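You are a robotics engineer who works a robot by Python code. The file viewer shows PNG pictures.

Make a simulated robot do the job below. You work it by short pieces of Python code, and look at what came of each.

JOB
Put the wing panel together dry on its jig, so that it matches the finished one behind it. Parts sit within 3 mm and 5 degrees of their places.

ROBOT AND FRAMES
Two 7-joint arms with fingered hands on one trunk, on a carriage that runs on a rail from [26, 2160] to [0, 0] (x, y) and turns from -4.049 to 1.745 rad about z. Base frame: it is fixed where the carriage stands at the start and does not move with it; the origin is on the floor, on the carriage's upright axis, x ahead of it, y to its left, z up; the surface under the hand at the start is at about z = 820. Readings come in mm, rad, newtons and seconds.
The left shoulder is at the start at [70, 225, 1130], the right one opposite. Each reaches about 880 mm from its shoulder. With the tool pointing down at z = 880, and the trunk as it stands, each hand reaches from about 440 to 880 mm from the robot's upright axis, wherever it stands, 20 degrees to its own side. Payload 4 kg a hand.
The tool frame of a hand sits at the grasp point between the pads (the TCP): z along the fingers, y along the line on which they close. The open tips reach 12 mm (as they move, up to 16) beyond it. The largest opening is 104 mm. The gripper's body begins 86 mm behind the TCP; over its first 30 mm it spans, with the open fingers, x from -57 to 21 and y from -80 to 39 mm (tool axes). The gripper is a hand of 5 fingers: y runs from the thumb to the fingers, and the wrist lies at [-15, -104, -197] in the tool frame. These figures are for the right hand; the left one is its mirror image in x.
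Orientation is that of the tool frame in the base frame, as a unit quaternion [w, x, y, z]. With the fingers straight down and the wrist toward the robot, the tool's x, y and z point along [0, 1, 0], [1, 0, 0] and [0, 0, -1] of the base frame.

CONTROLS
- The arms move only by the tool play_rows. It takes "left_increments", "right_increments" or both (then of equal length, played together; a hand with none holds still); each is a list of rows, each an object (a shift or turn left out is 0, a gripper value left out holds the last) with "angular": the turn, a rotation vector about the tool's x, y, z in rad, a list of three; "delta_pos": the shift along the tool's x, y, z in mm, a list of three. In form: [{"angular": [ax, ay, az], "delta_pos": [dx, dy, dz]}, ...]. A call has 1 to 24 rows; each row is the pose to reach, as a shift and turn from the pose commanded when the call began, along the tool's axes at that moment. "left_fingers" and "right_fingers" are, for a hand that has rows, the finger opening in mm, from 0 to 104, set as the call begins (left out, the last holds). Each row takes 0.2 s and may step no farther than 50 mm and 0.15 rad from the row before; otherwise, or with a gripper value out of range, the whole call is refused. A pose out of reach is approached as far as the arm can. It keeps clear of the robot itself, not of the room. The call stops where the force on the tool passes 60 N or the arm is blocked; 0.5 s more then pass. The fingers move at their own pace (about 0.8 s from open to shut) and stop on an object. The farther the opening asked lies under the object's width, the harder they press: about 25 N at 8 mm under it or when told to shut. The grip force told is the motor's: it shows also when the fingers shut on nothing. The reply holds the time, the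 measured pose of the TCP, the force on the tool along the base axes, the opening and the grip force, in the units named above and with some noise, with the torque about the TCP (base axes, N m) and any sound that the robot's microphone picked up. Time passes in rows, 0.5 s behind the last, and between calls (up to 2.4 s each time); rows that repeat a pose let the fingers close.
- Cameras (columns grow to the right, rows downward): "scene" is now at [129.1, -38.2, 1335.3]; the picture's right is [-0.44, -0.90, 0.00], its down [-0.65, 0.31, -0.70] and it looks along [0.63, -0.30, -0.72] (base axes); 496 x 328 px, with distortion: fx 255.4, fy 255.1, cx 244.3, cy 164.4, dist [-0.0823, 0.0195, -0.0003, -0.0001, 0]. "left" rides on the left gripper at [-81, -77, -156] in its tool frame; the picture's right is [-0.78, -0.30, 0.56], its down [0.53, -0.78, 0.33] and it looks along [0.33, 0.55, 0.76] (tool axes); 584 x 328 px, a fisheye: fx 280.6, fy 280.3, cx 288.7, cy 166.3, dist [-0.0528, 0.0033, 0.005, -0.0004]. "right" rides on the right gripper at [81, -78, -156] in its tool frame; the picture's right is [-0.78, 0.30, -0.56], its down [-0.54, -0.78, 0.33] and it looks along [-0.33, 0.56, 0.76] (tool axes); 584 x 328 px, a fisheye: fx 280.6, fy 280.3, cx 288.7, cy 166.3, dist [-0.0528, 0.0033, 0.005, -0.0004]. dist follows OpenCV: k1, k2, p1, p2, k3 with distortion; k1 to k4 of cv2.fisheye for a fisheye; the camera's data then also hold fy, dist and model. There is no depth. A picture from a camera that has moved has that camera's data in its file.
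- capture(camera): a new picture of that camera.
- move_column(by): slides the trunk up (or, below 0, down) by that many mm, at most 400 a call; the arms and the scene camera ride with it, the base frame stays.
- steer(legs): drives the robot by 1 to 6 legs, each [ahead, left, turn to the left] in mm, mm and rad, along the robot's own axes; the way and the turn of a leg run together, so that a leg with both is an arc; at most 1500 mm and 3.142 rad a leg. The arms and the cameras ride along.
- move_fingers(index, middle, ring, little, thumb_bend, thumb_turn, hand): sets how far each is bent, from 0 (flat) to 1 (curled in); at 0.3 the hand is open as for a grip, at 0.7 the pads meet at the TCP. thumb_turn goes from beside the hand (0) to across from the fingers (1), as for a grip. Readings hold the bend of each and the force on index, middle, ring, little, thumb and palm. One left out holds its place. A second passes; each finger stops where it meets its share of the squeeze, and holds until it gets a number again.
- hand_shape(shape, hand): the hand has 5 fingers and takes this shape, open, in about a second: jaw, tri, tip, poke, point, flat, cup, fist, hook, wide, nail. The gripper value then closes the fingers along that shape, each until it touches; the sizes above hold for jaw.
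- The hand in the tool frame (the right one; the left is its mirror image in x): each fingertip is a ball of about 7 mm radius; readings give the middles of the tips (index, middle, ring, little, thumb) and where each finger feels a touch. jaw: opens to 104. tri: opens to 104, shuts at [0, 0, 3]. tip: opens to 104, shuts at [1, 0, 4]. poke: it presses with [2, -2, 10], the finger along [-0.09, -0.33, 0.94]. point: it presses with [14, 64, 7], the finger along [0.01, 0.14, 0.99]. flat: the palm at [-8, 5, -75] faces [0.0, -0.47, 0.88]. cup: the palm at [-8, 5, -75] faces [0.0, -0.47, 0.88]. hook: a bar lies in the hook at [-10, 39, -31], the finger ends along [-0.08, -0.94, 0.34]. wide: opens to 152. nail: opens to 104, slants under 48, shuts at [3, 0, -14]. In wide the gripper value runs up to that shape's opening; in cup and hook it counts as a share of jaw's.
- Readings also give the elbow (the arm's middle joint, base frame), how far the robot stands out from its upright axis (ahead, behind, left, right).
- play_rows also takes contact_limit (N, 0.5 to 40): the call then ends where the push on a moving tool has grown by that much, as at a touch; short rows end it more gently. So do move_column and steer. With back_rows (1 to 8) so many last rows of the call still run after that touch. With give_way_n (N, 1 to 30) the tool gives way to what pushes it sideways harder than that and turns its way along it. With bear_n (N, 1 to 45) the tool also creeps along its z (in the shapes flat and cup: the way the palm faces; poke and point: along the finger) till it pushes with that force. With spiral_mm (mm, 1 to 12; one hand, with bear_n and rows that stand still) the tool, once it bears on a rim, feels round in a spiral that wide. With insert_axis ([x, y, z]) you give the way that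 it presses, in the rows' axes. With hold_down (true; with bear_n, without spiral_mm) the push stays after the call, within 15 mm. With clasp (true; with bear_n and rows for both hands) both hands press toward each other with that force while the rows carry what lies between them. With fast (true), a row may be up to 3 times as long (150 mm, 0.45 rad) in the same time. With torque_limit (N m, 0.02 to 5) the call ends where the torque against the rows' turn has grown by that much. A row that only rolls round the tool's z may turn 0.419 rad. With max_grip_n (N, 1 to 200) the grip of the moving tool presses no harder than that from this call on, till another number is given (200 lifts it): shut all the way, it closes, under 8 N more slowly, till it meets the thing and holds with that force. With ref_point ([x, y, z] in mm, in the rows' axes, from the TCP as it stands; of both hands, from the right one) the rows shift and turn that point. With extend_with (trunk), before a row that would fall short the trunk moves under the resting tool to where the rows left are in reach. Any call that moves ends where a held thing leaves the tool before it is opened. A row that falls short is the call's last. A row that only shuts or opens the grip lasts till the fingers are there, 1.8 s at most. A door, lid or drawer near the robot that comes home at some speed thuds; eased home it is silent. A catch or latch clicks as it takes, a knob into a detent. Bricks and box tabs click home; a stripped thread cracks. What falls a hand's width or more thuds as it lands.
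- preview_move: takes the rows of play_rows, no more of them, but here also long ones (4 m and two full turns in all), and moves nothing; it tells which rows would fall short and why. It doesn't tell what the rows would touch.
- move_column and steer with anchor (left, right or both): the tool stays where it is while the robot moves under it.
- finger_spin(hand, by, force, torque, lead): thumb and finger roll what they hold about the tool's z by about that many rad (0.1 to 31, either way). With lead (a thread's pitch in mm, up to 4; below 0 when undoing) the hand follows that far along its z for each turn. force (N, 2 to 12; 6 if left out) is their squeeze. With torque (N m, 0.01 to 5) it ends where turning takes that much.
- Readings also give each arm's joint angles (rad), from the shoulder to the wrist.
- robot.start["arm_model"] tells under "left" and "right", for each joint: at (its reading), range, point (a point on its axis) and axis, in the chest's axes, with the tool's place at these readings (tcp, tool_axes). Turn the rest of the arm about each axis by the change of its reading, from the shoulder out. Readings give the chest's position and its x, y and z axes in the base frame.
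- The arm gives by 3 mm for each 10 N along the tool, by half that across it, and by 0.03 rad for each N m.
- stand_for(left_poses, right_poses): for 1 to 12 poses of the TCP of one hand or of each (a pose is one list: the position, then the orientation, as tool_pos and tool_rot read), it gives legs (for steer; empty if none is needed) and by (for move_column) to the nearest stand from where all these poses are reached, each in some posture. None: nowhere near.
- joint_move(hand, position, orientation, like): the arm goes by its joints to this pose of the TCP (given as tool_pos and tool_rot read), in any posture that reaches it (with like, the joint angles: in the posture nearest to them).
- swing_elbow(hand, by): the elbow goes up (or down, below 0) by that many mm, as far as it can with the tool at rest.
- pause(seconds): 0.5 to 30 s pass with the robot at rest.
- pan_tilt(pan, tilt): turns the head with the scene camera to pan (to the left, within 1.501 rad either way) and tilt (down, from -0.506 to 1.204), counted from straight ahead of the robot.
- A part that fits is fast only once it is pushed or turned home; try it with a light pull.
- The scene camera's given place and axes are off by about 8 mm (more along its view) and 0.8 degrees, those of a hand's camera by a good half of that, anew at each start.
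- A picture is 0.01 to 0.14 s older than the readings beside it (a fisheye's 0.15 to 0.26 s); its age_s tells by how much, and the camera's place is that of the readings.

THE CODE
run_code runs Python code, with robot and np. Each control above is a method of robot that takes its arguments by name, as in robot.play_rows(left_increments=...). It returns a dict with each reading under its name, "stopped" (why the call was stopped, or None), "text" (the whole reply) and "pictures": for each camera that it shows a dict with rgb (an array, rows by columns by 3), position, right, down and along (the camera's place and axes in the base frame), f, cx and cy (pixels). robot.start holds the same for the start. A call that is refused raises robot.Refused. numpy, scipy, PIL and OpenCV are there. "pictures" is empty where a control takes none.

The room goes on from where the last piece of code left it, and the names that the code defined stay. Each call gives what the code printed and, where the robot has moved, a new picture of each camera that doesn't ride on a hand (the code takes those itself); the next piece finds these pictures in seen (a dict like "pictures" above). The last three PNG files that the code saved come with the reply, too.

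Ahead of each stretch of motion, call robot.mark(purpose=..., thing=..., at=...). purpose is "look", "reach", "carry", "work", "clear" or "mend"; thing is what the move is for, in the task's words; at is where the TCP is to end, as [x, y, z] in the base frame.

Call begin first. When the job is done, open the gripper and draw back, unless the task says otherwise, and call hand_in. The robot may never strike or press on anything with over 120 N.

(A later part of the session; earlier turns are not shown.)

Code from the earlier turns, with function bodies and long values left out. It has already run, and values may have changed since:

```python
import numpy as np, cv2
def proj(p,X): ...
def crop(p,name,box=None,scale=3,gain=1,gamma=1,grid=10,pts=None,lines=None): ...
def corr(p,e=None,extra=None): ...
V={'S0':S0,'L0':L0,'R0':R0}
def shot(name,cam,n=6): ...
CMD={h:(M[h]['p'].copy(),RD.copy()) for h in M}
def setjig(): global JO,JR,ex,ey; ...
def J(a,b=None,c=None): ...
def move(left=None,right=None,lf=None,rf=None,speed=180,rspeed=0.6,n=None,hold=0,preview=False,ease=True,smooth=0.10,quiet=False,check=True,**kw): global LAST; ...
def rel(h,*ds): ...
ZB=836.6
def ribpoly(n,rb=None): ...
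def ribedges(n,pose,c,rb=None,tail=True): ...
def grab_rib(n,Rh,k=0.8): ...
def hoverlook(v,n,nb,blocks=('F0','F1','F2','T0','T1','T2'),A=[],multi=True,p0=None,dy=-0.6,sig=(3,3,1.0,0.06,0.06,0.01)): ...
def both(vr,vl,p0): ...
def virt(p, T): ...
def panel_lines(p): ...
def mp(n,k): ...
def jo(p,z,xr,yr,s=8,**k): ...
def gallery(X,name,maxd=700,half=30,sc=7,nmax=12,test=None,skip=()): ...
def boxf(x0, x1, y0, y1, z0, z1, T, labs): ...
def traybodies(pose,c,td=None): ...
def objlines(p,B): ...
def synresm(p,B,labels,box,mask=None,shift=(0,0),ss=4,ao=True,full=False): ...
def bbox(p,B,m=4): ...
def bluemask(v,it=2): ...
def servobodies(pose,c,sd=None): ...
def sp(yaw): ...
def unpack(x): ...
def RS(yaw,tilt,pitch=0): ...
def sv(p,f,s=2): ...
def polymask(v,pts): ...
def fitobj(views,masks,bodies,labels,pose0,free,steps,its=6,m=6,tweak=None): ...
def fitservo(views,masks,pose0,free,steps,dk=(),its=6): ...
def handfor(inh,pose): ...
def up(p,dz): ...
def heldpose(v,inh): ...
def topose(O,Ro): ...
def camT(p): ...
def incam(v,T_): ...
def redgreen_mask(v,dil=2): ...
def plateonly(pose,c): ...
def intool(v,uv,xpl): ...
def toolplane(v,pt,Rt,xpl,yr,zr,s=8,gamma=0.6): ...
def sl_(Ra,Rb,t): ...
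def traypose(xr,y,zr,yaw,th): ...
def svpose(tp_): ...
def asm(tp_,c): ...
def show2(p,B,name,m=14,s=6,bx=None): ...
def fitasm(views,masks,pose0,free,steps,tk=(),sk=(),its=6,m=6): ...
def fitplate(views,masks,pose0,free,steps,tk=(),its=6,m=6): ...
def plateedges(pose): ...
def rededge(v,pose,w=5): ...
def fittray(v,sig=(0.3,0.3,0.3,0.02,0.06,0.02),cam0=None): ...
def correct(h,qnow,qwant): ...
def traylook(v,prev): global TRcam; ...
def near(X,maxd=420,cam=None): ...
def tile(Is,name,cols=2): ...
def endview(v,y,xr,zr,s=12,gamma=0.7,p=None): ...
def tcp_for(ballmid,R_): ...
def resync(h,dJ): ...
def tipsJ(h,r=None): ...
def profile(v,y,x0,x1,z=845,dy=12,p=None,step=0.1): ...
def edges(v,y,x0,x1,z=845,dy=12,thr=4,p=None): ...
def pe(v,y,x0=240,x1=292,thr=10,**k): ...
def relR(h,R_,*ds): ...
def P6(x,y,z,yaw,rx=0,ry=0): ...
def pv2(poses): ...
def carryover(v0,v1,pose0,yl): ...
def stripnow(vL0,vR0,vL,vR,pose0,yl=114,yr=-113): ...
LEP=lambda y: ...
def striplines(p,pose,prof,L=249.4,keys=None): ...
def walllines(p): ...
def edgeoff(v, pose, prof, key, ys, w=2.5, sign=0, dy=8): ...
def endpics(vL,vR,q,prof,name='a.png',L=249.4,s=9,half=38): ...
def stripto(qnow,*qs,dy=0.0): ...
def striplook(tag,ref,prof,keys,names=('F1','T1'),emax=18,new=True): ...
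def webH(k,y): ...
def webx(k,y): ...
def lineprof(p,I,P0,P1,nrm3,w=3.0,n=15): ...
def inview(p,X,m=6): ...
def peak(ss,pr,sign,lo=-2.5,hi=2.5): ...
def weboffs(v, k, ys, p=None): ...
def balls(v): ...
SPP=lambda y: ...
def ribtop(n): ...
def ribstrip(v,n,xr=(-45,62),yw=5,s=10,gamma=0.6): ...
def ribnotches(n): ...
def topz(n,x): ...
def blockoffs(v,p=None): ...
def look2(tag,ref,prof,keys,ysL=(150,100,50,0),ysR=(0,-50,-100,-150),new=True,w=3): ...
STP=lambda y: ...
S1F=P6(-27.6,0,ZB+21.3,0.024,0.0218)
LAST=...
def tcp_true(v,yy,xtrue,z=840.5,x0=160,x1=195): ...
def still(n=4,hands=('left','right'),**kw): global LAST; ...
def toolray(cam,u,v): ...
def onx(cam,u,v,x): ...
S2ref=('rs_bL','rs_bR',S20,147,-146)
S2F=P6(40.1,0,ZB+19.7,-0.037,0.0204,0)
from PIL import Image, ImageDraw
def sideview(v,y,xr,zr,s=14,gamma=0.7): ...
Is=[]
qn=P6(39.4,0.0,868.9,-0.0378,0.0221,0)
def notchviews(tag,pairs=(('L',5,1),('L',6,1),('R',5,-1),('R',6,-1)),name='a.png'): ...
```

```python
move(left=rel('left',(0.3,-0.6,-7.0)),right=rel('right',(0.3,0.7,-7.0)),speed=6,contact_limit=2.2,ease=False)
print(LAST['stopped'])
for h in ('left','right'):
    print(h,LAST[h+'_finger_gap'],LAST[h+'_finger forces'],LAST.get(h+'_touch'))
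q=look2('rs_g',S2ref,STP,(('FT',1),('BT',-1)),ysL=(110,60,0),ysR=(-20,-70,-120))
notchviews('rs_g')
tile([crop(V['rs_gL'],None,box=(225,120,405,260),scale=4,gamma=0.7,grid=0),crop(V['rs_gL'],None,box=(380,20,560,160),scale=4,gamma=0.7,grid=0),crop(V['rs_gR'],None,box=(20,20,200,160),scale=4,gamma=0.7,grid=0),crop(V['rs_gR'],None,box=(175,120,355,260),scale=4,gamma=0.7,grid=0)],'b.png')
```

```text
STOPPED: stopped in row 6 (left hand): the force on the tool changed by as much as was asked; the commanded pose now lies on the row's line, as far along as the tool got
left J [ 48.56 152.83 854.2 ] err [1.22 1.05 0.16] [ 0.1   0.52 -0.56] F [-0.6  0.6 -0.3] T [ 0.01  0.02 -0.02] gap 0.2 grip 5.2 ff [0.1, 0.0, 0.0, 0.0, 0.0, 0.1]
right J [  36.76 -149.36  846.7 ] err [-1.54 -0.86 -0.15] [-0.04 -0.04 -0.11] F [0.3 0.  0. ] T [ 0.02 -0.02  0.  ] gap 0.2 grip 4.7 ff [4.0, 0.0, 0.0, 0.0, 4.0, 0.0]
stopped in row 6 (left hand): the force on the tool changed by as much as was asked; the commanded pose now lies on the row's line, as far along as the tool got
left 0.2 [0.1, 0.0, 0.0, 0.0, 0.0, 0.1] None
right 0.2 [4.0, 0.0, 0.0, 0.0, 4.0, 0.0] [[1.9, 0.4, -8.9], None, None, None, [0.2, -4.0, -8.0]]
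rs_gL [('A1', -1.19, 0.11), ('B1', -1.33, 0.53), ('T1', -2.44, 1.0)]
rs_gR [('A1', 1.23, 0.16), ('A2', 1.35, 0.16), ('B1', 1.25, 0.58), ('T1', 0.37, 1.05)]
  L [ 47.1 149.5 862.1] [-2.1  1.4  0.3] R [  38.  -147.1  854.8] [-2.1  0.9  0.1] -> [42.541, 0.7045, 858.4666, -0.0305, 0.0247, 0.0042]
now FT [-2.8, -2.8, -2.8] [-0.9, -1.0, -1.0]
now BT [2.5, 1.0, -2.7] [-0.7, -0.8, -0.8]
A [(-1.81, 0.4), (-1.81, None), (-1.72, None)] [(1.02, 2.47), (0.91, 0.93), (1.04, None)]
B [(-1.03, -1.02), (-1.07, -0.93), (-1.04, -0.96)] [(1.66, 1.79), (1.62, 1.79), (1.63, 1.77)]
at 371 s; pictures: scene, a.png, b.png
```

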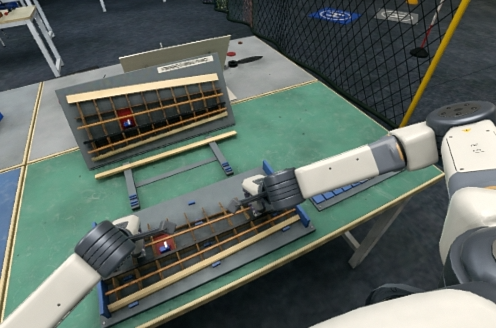

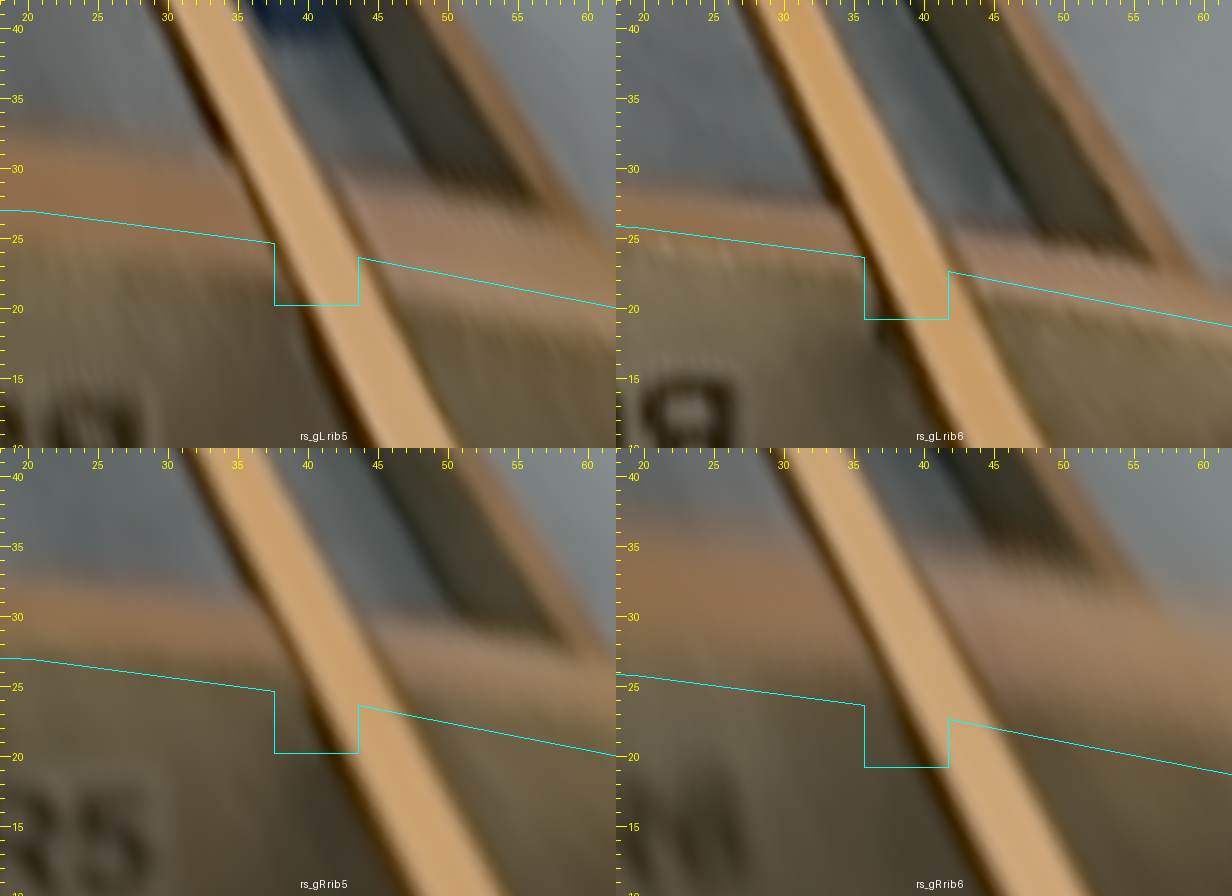

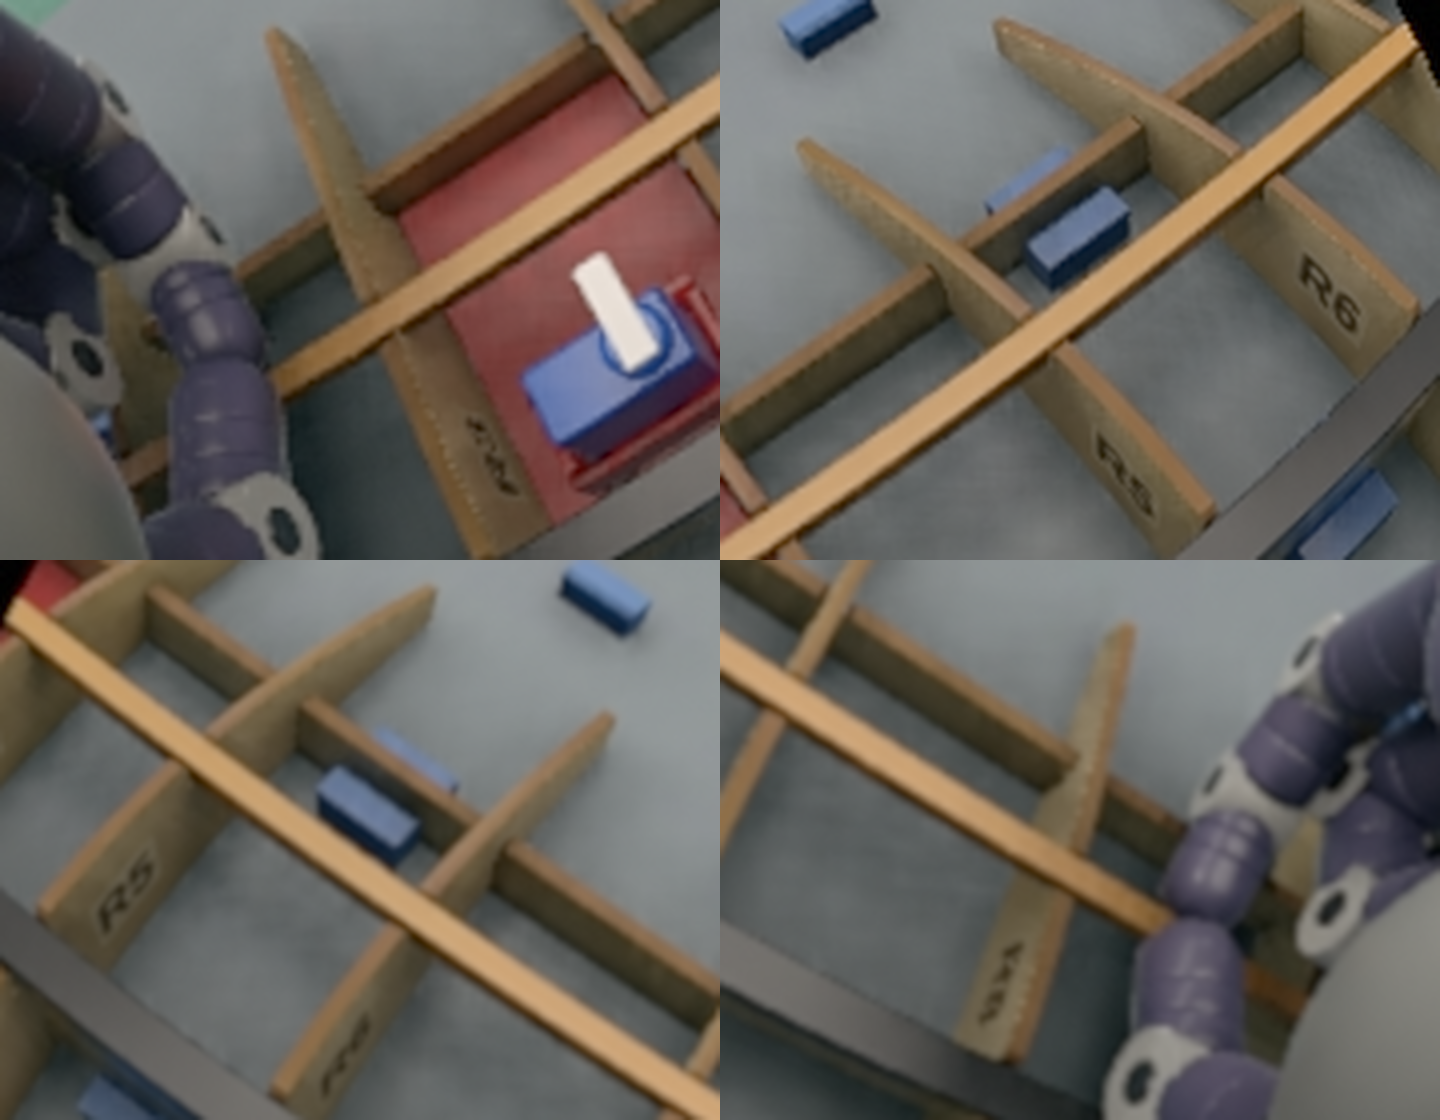

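```python
move(left=rel('left',(-0.3,0,-4.5)),right=rel('right',(0.2,0.2,-3.5)),speed=5,contact_limit=2.5,ease=False)
print(LAST['stopped'])
for h in ('left','right'):
    print(h,LAST[h+'_finger_gap'],LAST[h+'_finger forces'],LAST.get(h+'_touch'))
q=look2('rs_h',S2ref,STP,(('FT',1),('BT',-1)),ysL=(110,60,0),ysR=(-20,-70,-120))
for v,ys in (('rs_hL',(110,60,0,-50)),('rs_hR',(50,0,-50,-100))):
    print(v,edgeoff(v,up(S2F,-1),STP,'FT',ys,sign=1,w=3),edgeoff(v,up(S2F,-1),STP,'BT',ys,sign=-1,w=3))
notchviews('rs_h')
tile([crop(V['rs_hL'],None,box=(225,120,405,260),scale=4,gamma=0.7,grid=0),crop(V['rs_hL'],None,box=(380,20,560,160),scale=4,gamma=0.7,grid=0),crop(V['rs_hR'],None,box=(20,20,200,160),scale=4,gamma=0.7,grid=0),crop(V['rs_hR'],None,box=(175,120,355,260),scale=4,gamma=0.7,grid=0)],'b.png')
```

```text
STOPPED: stopped in row 4 (left hand): the force on the tool changed by as much as was asked; the commanded pose now lies on the row's line, as far along as the tool got
left J [ 46.57 152.21 853.6 ] err [-0.71  0.42  0.46] [ 0.02  0.61 -0.48] F [-0.6  0.1  1.5] T [ 0.02 -0.01  0.  ] gap 0.2 grip 5.1 ff [0.0, 0.1, 0.0, 0.0, 0.0, 0.0]
right J [  36.75 -148.96  846.5 ] err [-1.58 -0.5   0.35] [-0.04 -0.04 -0.11] F [ 0.   0.3 -0.1] T [0.01 0.02 0.02] gap 0.2 grip 4.8 ff [4.0, 0.0, 0.0, 0.0, 4.1, 0.1]
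stopped in row 4 (left hand): the force on the tool changed by as much as was asked; the commanded pose now lies on the row's line, as far along as the tool got
left 0.2 [0.0, 0.1, 0.0, 0.0, 0.0, 0.0] None
right 0.2 [4.0, 0.0, 0.0, 0.0, 4.1, 0.1] [[2.1, 0.8, -9.4], None, None, None, [0.1, -4.0, -7.9]]
rs_hL [('A1', 0.1, 0.11), ('B1', -0.23, 0.53), ('T1', -1.64, 1.01)]
rs_hR [('A1', 1.16, 0.16), ('A2', 1.39, 0.16), ('B1', 1.17, 0.58), ('T1', 0.23, 1.05)]
  L [ 47.2 149.2 861.2] [-2.   1.3  0.2] R [  38.1 -146.7  854.6] [-2.1  0.9  0.1] -> [42.6413, 0.7747, 857.9349, -0.0307, 0.0223, 0.0034]
now FT [-2.2, -2.1, -2.0] [-0.6, -0.7, -0.8]
now BT [-2.2, -2.1, -2.0] [-0.3, -0.6, -0.7]
A [(-0.62, 1.66), (-0.58, -1.36), (-0.41, None)] [(0.99, 1.25), (0.91, 1.9), (1.07, None)]
B [(-0.19, -0.14), (-0.12, -0.03), (-0.05, 0.06)] [(1.58, 1.72), (1.54, 1.67), (1.44, 1.67)]
rs_hL [1.1, 1.4, 1.8, 2.2] [1.1, 1.4, 1.9, 2.2]
rs_hR [2.7, 2.7, 2.7, 2.8] [2.7, 2.7, -2.8, -2.7]
at 372 s; pictures: scene, a.png, b.png
```

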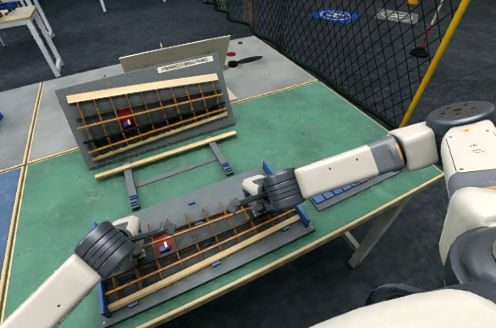

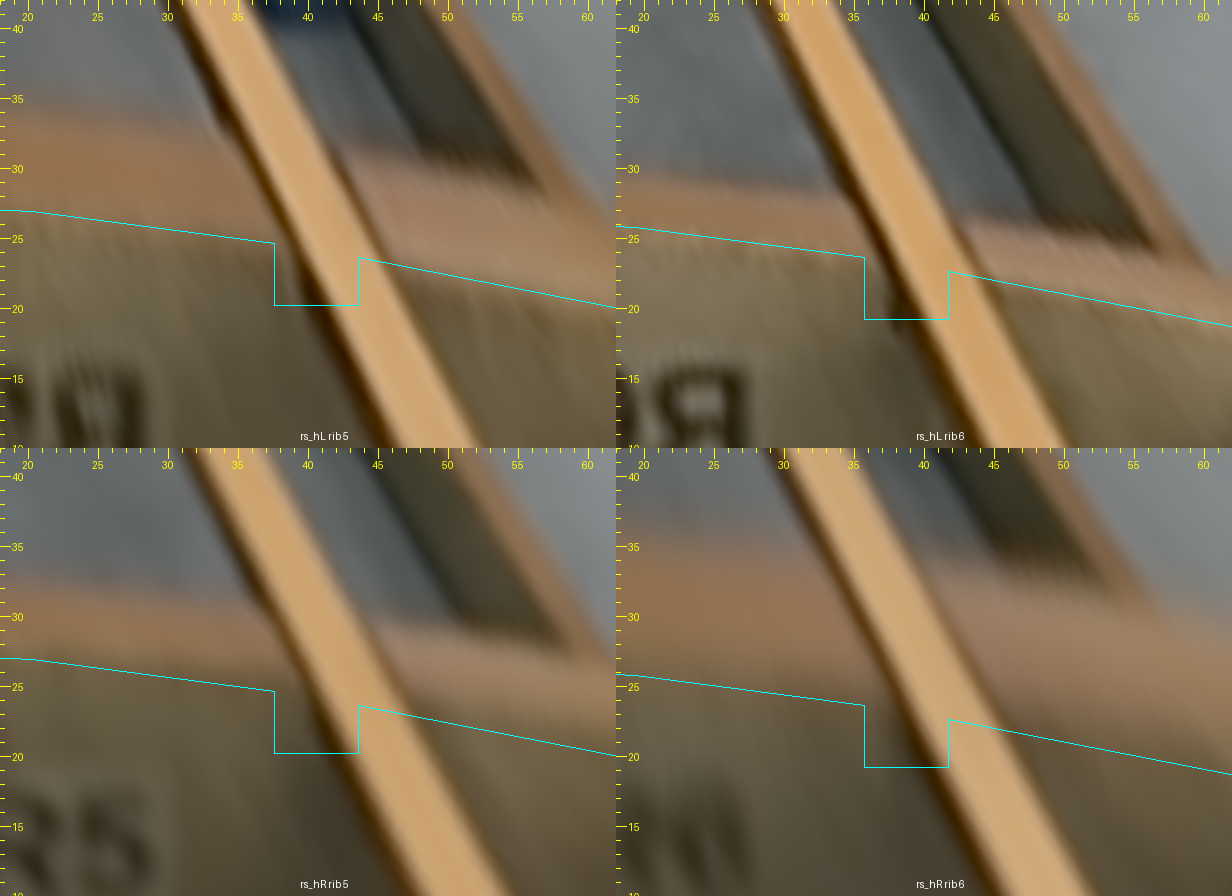

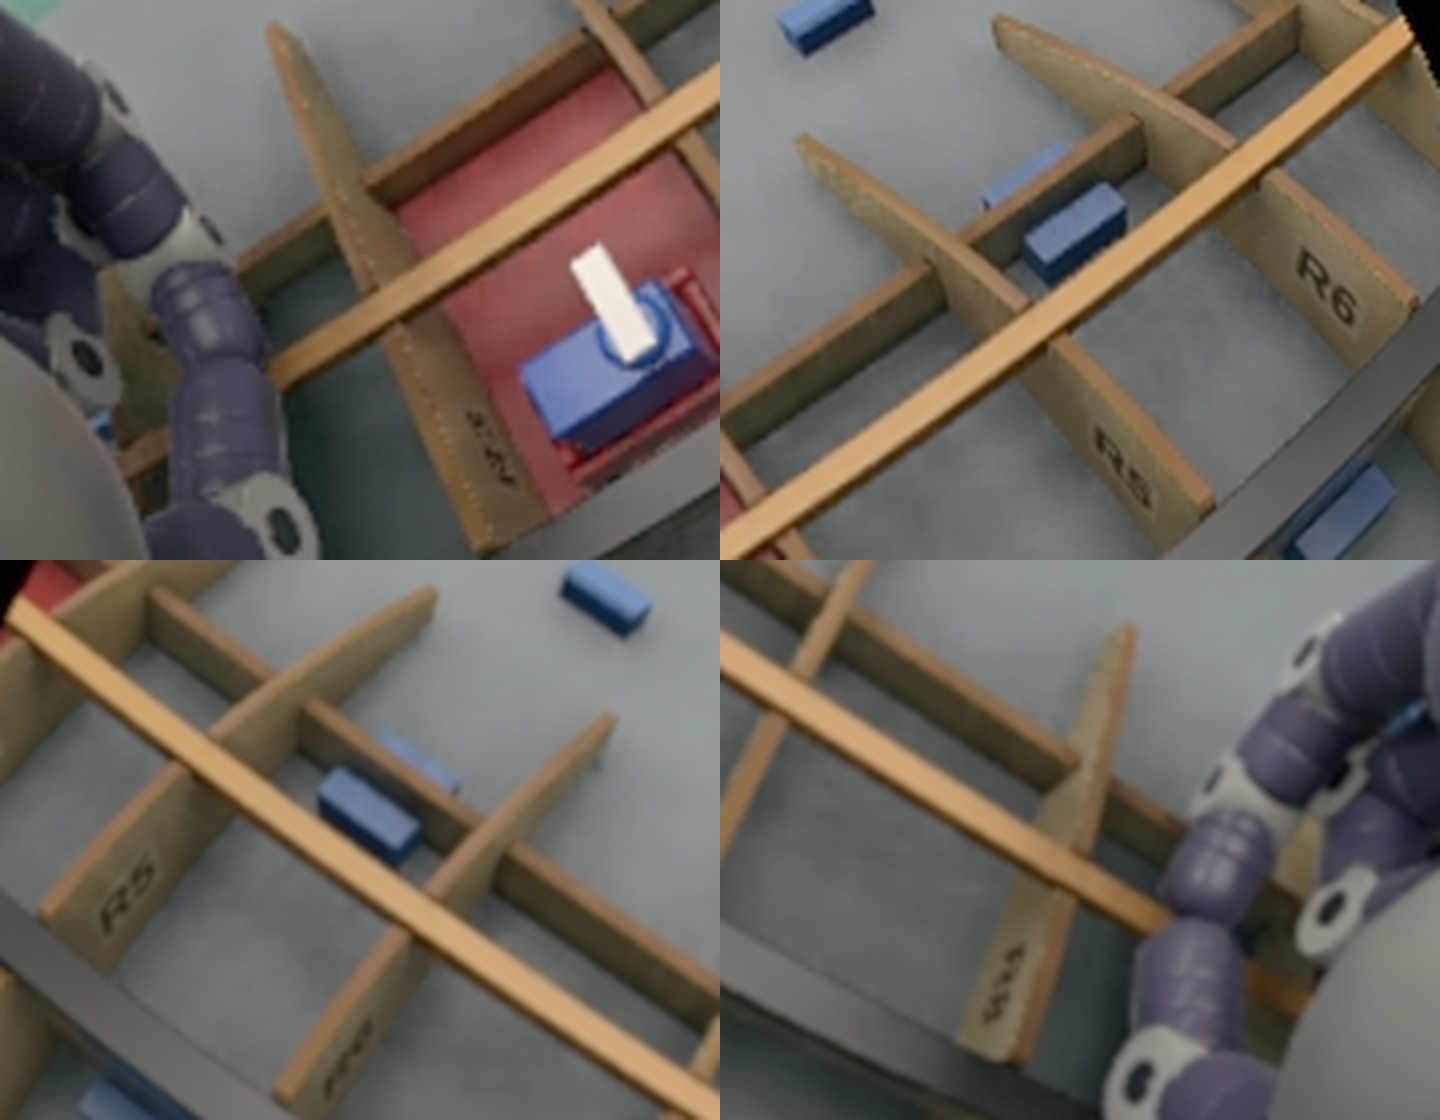

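```python
move(right=rel('right',(0.2,0.2,-4.0)),speed=5,contact_limit=2.0,ease=False)
print(LAST['stopped'])
for h in ('left','right'):
    print(h,LAST[h+'_finger_gap'],LAST[h+'_finger forces'],LAST.get(h+'_touch'),LAST[h+'_ft_force'])
q=look2('rs_i',S2ref,STP,(('FT',1),('BT',-1)),ysL=(110,60,0),ysR=(-20,-70,-120))
for v,ys in (('rs_iL',(110,60,0,-50)),('rs_iR',(50,0,-50,-100))):
    print(v,edgeoff(v,up(S2F,-1),STP,'FT',ys,sign=1,w=3.5),edgeoff(v,up(S2F,-1),STP,'BT',ys,sign=-1,w=3.5))
notchviews('rs_i')
tile([crop(V['rs_iL'],None,box=(225,120,405,260),scale=4,gamma=0.7,grid=0),crop(V['rs_iL'],None,box=(380,20,560,160),scale=4,gamma=0.7,grid=0),crop(V['rs_iR'],None,box=(20,20,200,160),scale=4,gamma=0.7,grid=0),crop(V['rs_iR'],None,box=(175,120,355,260),scale=4,gamma=0.7,grid=0)],'b.png')
```

```text
STOPPED: stopped in row 3 (right hand): the force on the tool changed by as much as was asked; the commanded pose now lies on the row's line, as far along as the tool got
right J [  36.56 -149.66  846.5 ] err [-1.77 -1.2   0.35] [-0.04 -0.04 -0.11] F [ 0.3 -0.6  0. ] T [-0.02  0.03 -0.01] gap 0.2 grip 5.5 ff [4.0, 0.1, 0.0, 0.0, 3.8, 0.0]
stopped in row 3 (right hand): the force on the tool changed by as much as was asked; the commanded pose now lies on the row's line, as far along as the tool got
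left 0.2 [0.0, 0.0, 0.1, 0.0, 0.1, 0.1] None [0.6, 0.1, -0.9]
right 0.2 [4.0, 0.1, 0.0, 0.0, 3.8, 0.0] [[1.9, 1.0, -9.0], None, None, None, [0.1, -3.6, -7.8]] [0.3, -0.6, 0.0]
rs_iL [('A1', 0.21, 0.11), ('B1', -0.11, 0.53), ('T1', -1.52, 1.01)]
rs_iR [('A1', 1.18, 0.16), ('A2', 1.25, 0.16), ('B1', 1.16, 0.58), ('T1', 0.2, 1.05)]
  L [ 47.2 149.2 861.3] [-2.   1.3  0.2] R [  37.9 -147.3  854.6] [-2.1  0.9  0.1] -> [42.5553, 0.4572, 857.9816, -0.0313, 0.0226, 0.0034]
now FT [-2.0, -1.9, -1.9] [-0.5, -0.7, -0.8]
now BT [-2.0, -2.0, -1.9] [-0.3, -0.5, -0.6]
A [(-0.58, 0.07), (-0.56, -0.47), (-0.4, 1.23)] [(0.91, None), (0.78, None), (0.94, None)]
B [(-0.22, -0.07), (-0.07, 0.04), (0.03, 0.15)] [(1.5, 1.67), (1.48, 1.69), (1.43, 1.6)]
rs_iL [1.3, 1.6, 1.9, 2.1] [1.3, 1.6, 2.0, 2.1]
rs_iR [3.1, 3.1, 3.1, 3.2] [3.2, 3.2, 3.2, 3.2]
at 373 s; pictures: scene, a.png, b.png
```

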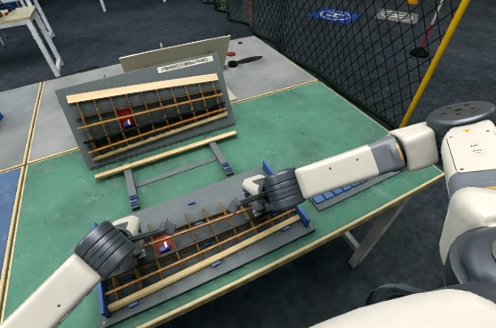

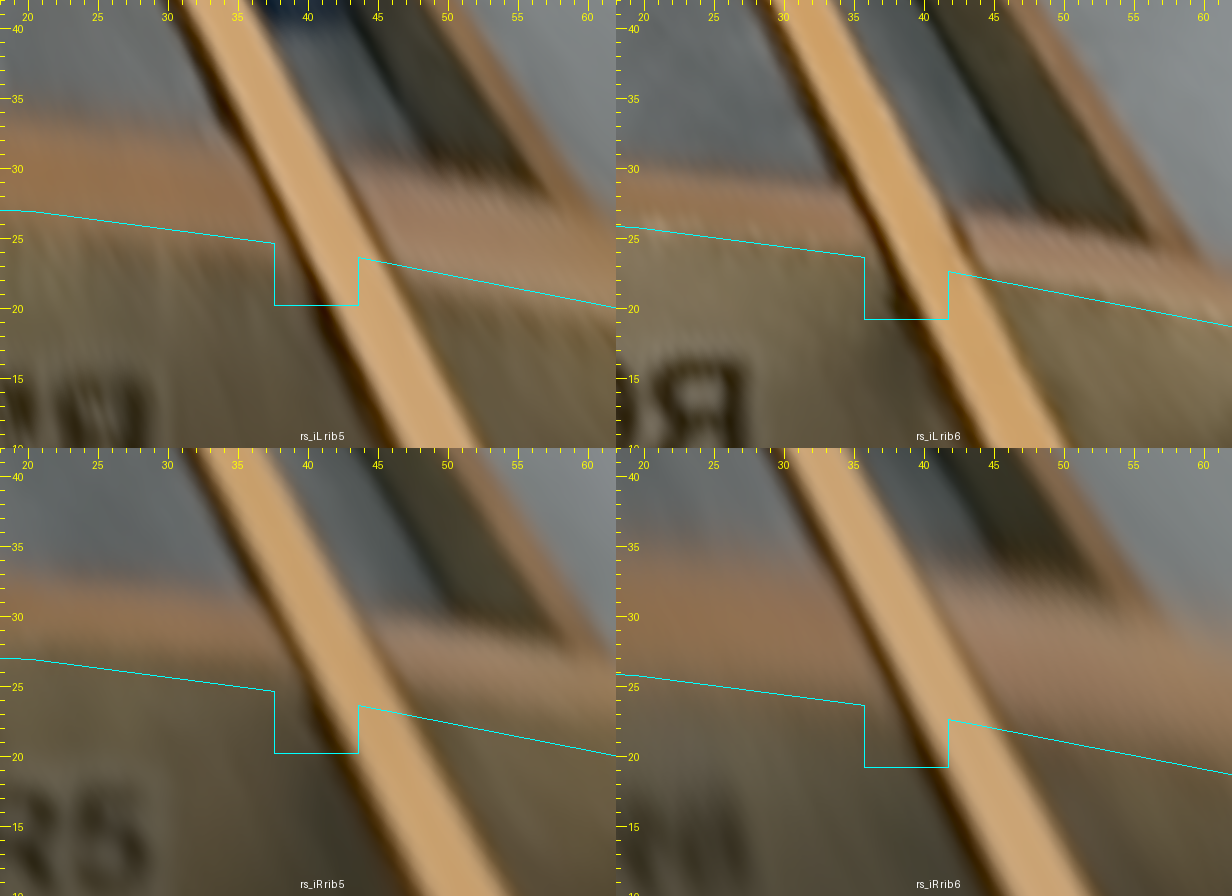

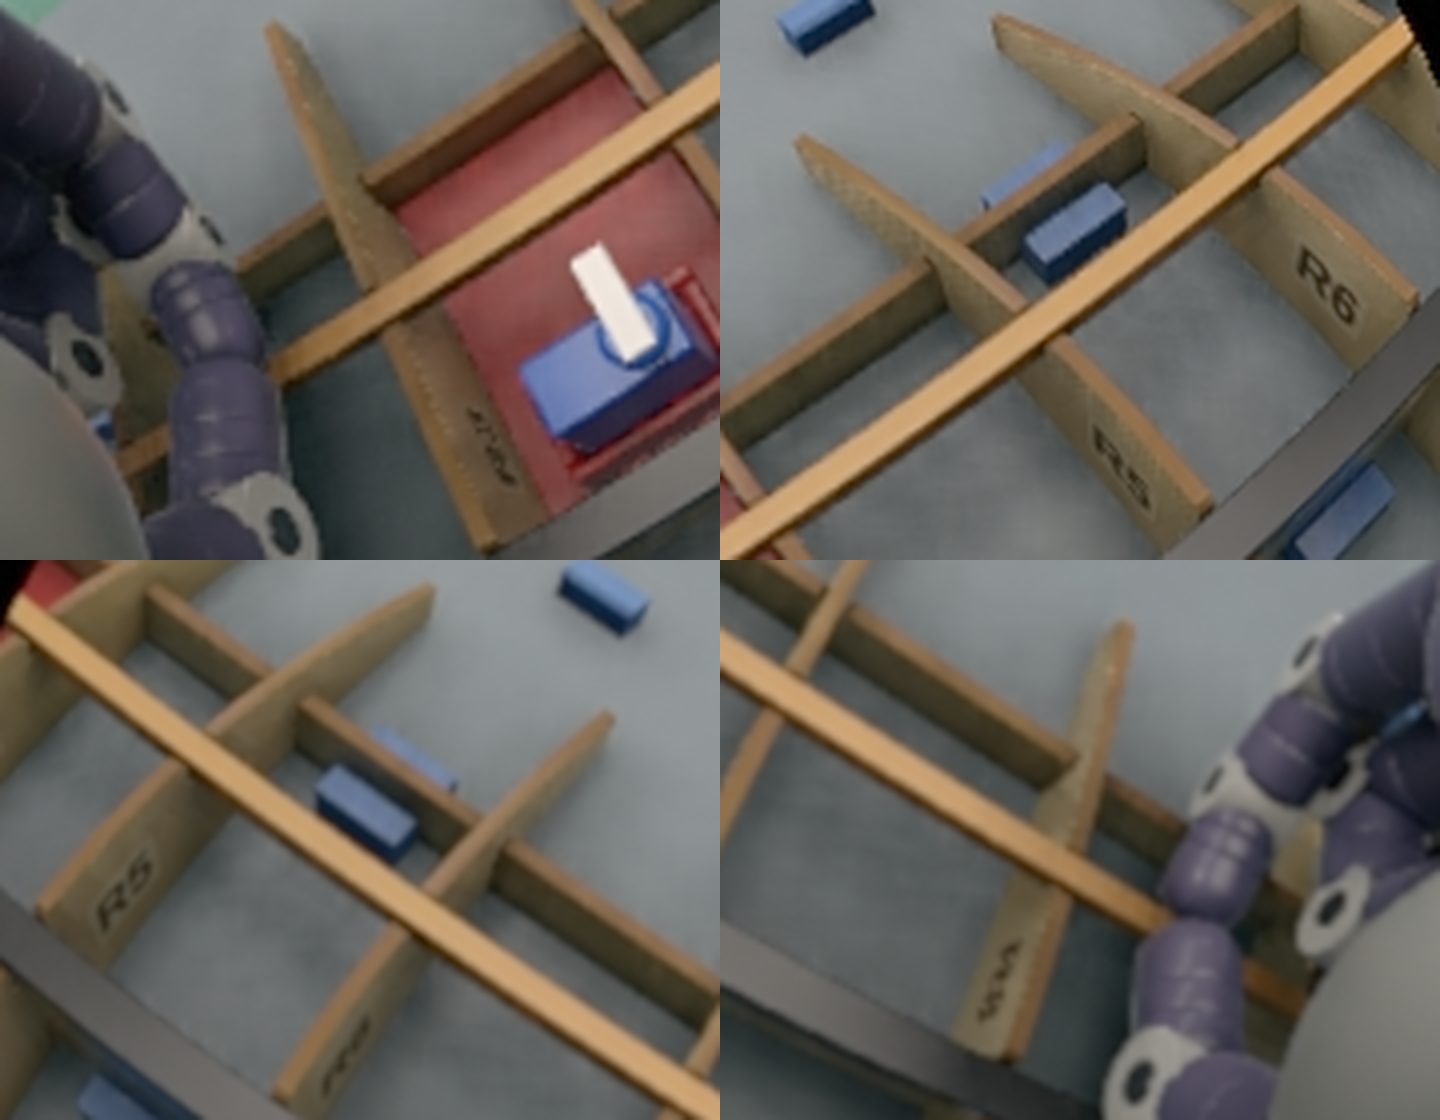

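```python
move(right=rel('right',(-1.4,0.3,0),(-1.4,0.3,-3.5)),speed=4,contact_limit=2.5,ease=False,smooth=0)
print(LAST['stopped'])
for h in ('left','right'):
    print(h,LAST[h+'_finger_gap'],LAST[h+'_finger forces'],LAST.get(h+'_touch'),LAST[h+'_ft_force'])
q=look2('rs_j',S2ref,STP,(('FT',1),('BT',-1)),ysL=(110,60,0),ysR=(-20,-70,-120))
for v,ys in (('rs_jL',(110,60,0,-50)),('rs_jR',(50,0,-50,-100))):
    print(v,edgeoff(v,up(S2F,-1),STP,'FT',ys,sign=1,w=3.5),edgeoff(v,up(S2F,-1),STP,'BT',ys,sign=-1,w=3.5))
notchviews('rs_j')
tile([crop(V['rs_jL'],None,box=(225,120,405,260),scale=4,gamma=0.7,grid=0),crop(V['rs_jL'],None,box=(380,20,560,160),scale=4,gamma=0.7,grid=0),crop(V['rs_jR'],None,box=(20,20,200,160),scale=4,gamma=0.7,grid=0),crop(V['rs_jR'],None,box=(175,120,355,260),scale=4,gamma=0.7,grid=0)],'b.png')
```

```text
STOPPED: stopped in row 5 (right hand): the force on the tool changed by as much as was asked; the commanded pose now lies on the row's line, as far along as the tool got
right J [  36.56 -149.66  846.4 ] err [-0.4  -1.5   0.25] [-0.04 -0.04 -0.11] F [-0.6  0.4  0.8] T [-0.01 -0.03  0.05] gap 0.2 grip 5.2 ff [4.1, 0.1, 0.0, 0.0, 4.1, 0.0]
stopped in row 5 (right hand): the force on the tool changed by as much as was asked; the commanded pose now lies on the row's line, as far along as the tool got
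left 0.2 [0.0, 0.0, 0.1, 0.0, 0.0, 0.0] None [0.4, 0.4, -0.2]
right 0.2 [4.1, 0.1, 0.0, 0.0, 4.1, 0.0] [[1.3, 0.6, -9.2], None, None, None, [0.5, -3.7, -7.7]] [-0.6, 0.4, 0.8]
rs_jL [('A1', 0.07, 0.11), ('B1', -0.32, 0.53), ('T1', -1.72, 1.01)]
rs_jR [('A1', 1.15, 0.16), ('A2', 1.26, 0.16), ('B1', 1.09, 0.58), ('T1', 0.16, 1.05)]
  L [ 47.2 149.2 861.2] [-2.   1.3  0.2] R [  37.8 -147.3  854.5] [-2.1  0.9  0.1] -> [42.503, 0.4628, 857.8859, -0.0317, 0.0226, 0.0034]
now FT [-1.9, -1.9, -1.8] [-0.5, -0.6, -0.8]
now BT [-2.0, -1.9, -1.8] [-0.3, -0.4, -0.6]
A [(-0.73, 1.89), (-0.72, 2.66), (-0.62, None)] [(0.76, 1.48), (0.61, 0.45), (0.71, None)]
B [(-0.45, -0.26), (-0.25, -0.16), (-0.03, 0.01)] [(1.45, 1.63), (1.43, 1.58), (1.4, 1.58)]
rs_jL [1.3, 1.5, 1.8, 2.0] [1.3, 1.6, 1.9, 2.1]
rs_jR [3.1, 3.1, 3.1, 3.1] [3.2, 3.2, 3.2, 3.2]
at 375 s; pictures: scene, a.png, b.png
```

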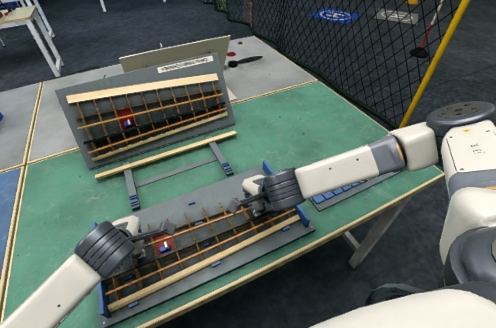

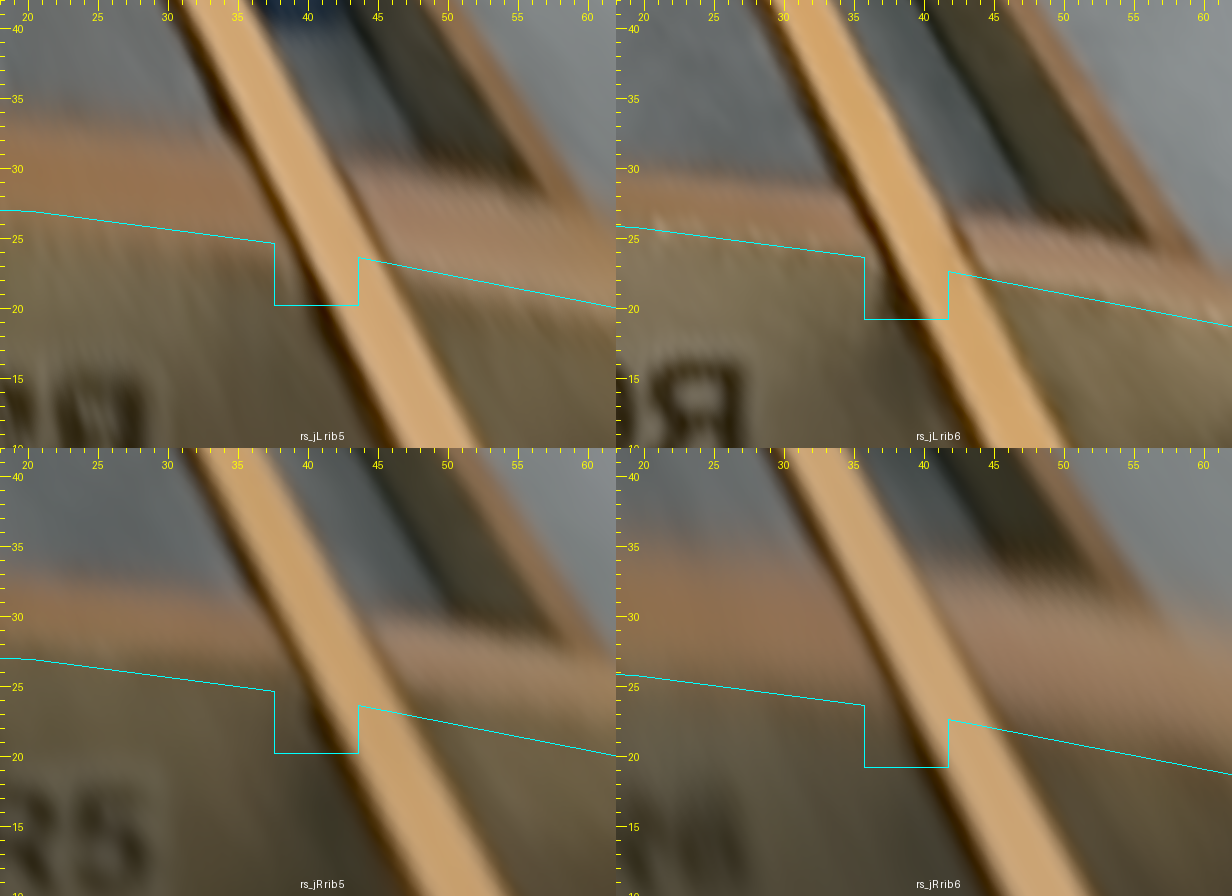

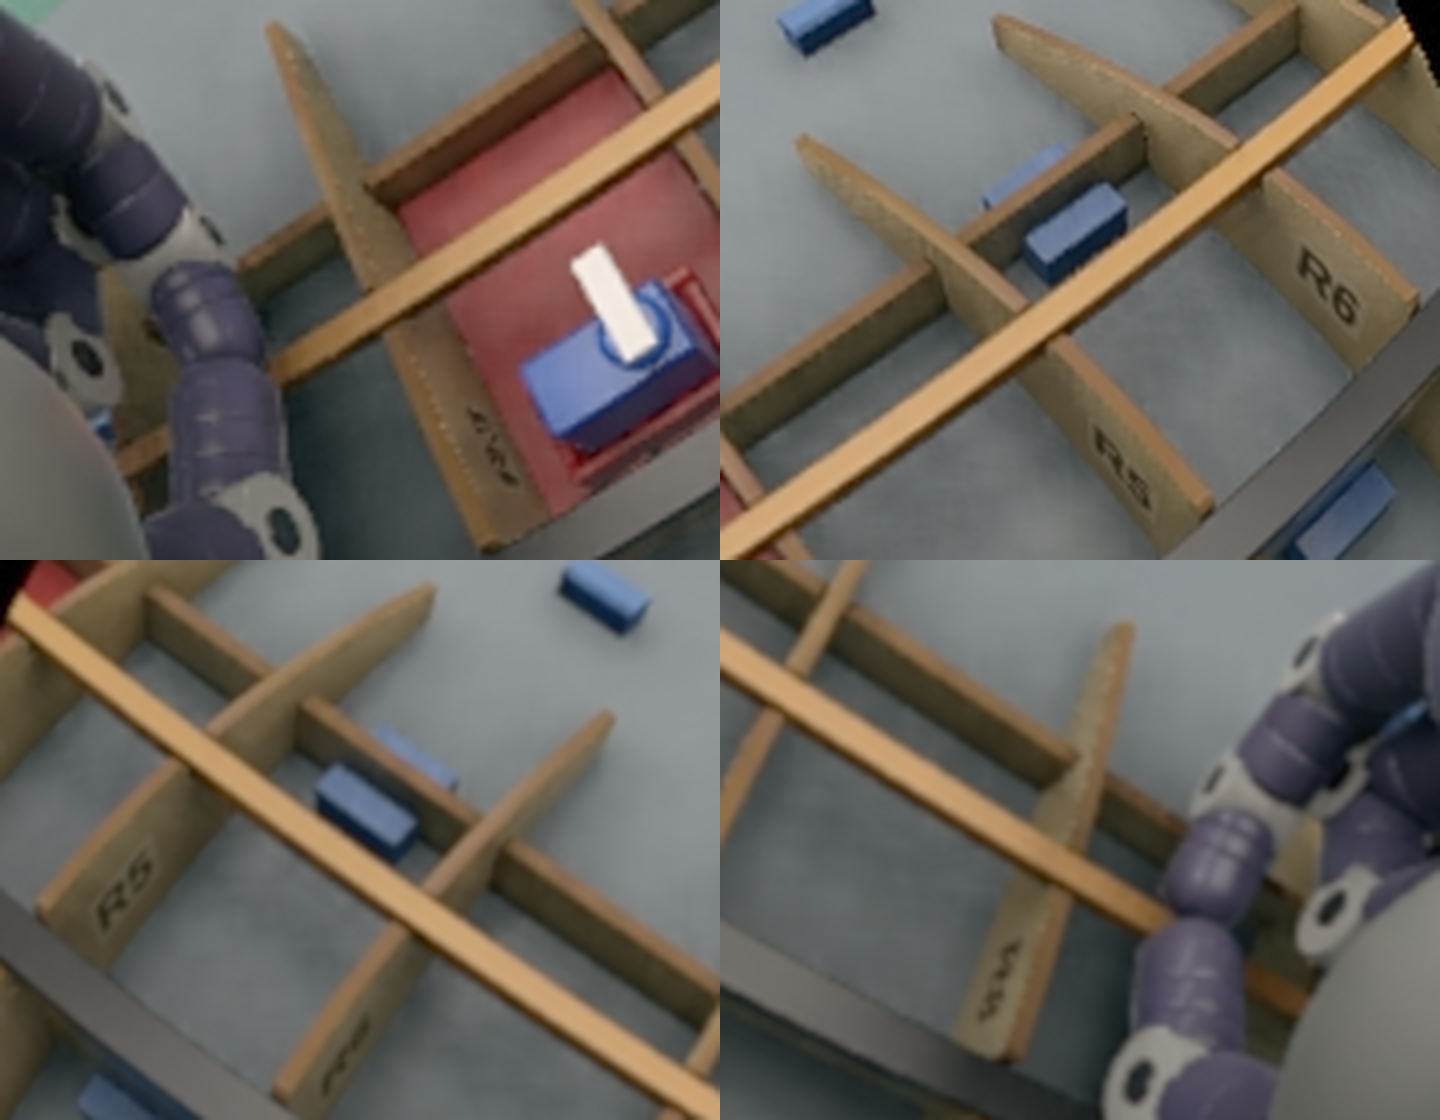

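```python
robot.mark(purpose="clear",thing="rear stringer",at=[float(v) for v in CMD['right'][0]+[0,0,40]])
still(3,hands=('right',),right_fingers=9)
for h in ('left','right'):
    print(h,LAST[h+'_finger_gap'],LAST[h+'_finger forces'],LAST.get(h+'_touch'),LAST[h+'_ft_force'])
shot('rs_kL','left',8);shot('rs_kR','right',8)
for v,ys in (('rs_kL',(110,60,0,-50)),('rs_kR',(50,0,-50,-100))):
    print(v,[(k,a,float(s)) for k,a,s,y,g in blockoffs(v)])
    print(v,edgeoff(v,up(S2F,-1),STP,'FT',ys,sign=1,w=3.8),edgeoff(v,up(S2F,-1),STP,'BT',ys,sign=-1,w=3.8))
    print('  front',edgeoff(v,up(S1F,-1),STP,'FT',ys,sign=1,w=3),edgeoff(v,up(S1F,-1),STP,'BT',ys,sign=-1,w=3))
notchviews('rs_k')
tile([crop(V['rs_kL'],None,box=(225,120,405,260),scale=4,gamma=0.7,grid=0),crop(V['rs_kL'],None,box=(380,20,560,160),scale=4,gamma=0.7,grid=0),crop(V['rs_kR'],None,box=(20,20,200,160),scale=4,gamma=0.7,grid=0),crop(V['rs_kR'],None,box=(175,120,355,260),scale=4,gamma=0.7,grid=0)],'b.png')
```

```text
left J [ 46.67 152.21 853.6 ] err [-0.61  0.42  0.46] [ 0.18  0.6  -0.48] F [0.4 0.3 0.7] T [-0.01  0.03  0.01] gap 0.2 grip 4.8 ff [0.0, 0.0, 0.1, 0.1, 0.0, 0.0]
right J [  35.97 -150.07  846.1 ] err [-0.99 -1.91 -0.05] [ 0.04  0.03 -0.11] F [ 0.3 -0.5  1.8] T [ 0.    0.06 -0.02] gap 8.8 grip 0.0 ff [0.0, 0.0, 0.0, 0.0, 1.7, 0.1]
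None []
left 0.2 [0.0, 0.0, 0.1, 0.1, 0.0, 0.0] None [0.4, 0.3, 0.7]
right 8.8 [0.0, 0.0, 0.0, 0.0, 1.7, 0.1] [None, None, None, None, [0.9, -33.9, -12.8]] [0.3, -0.5, 1.8]
rs_kL [('A1', 0.26, 0.11), ('B1', -0.06, 0.53), ('T1', -1.48, 1.01)]
rs_kL [1.2, 1.2, 1.3, 1.3] [1.2, 1.2, 1.3, 1.4]
  front [0.0, 0.0, -0.2, None] [-0.1, -0.2, -0.2, -0.6]
rs_kR [('A1', 0.76, 0.16), ('B1', 1.02, 0.58), ('T1', 0.42, 1.05)]
rs_kR [2.6, 2.4, 2.2, 2.0] [3.0, 2.8, 2.5, 2.3]
  front [None, 0.1, -0.2, -0.5] [None, 0.1, -0.1, -0.4]
at 376 s; pictures: scene, a.png, b.png
```

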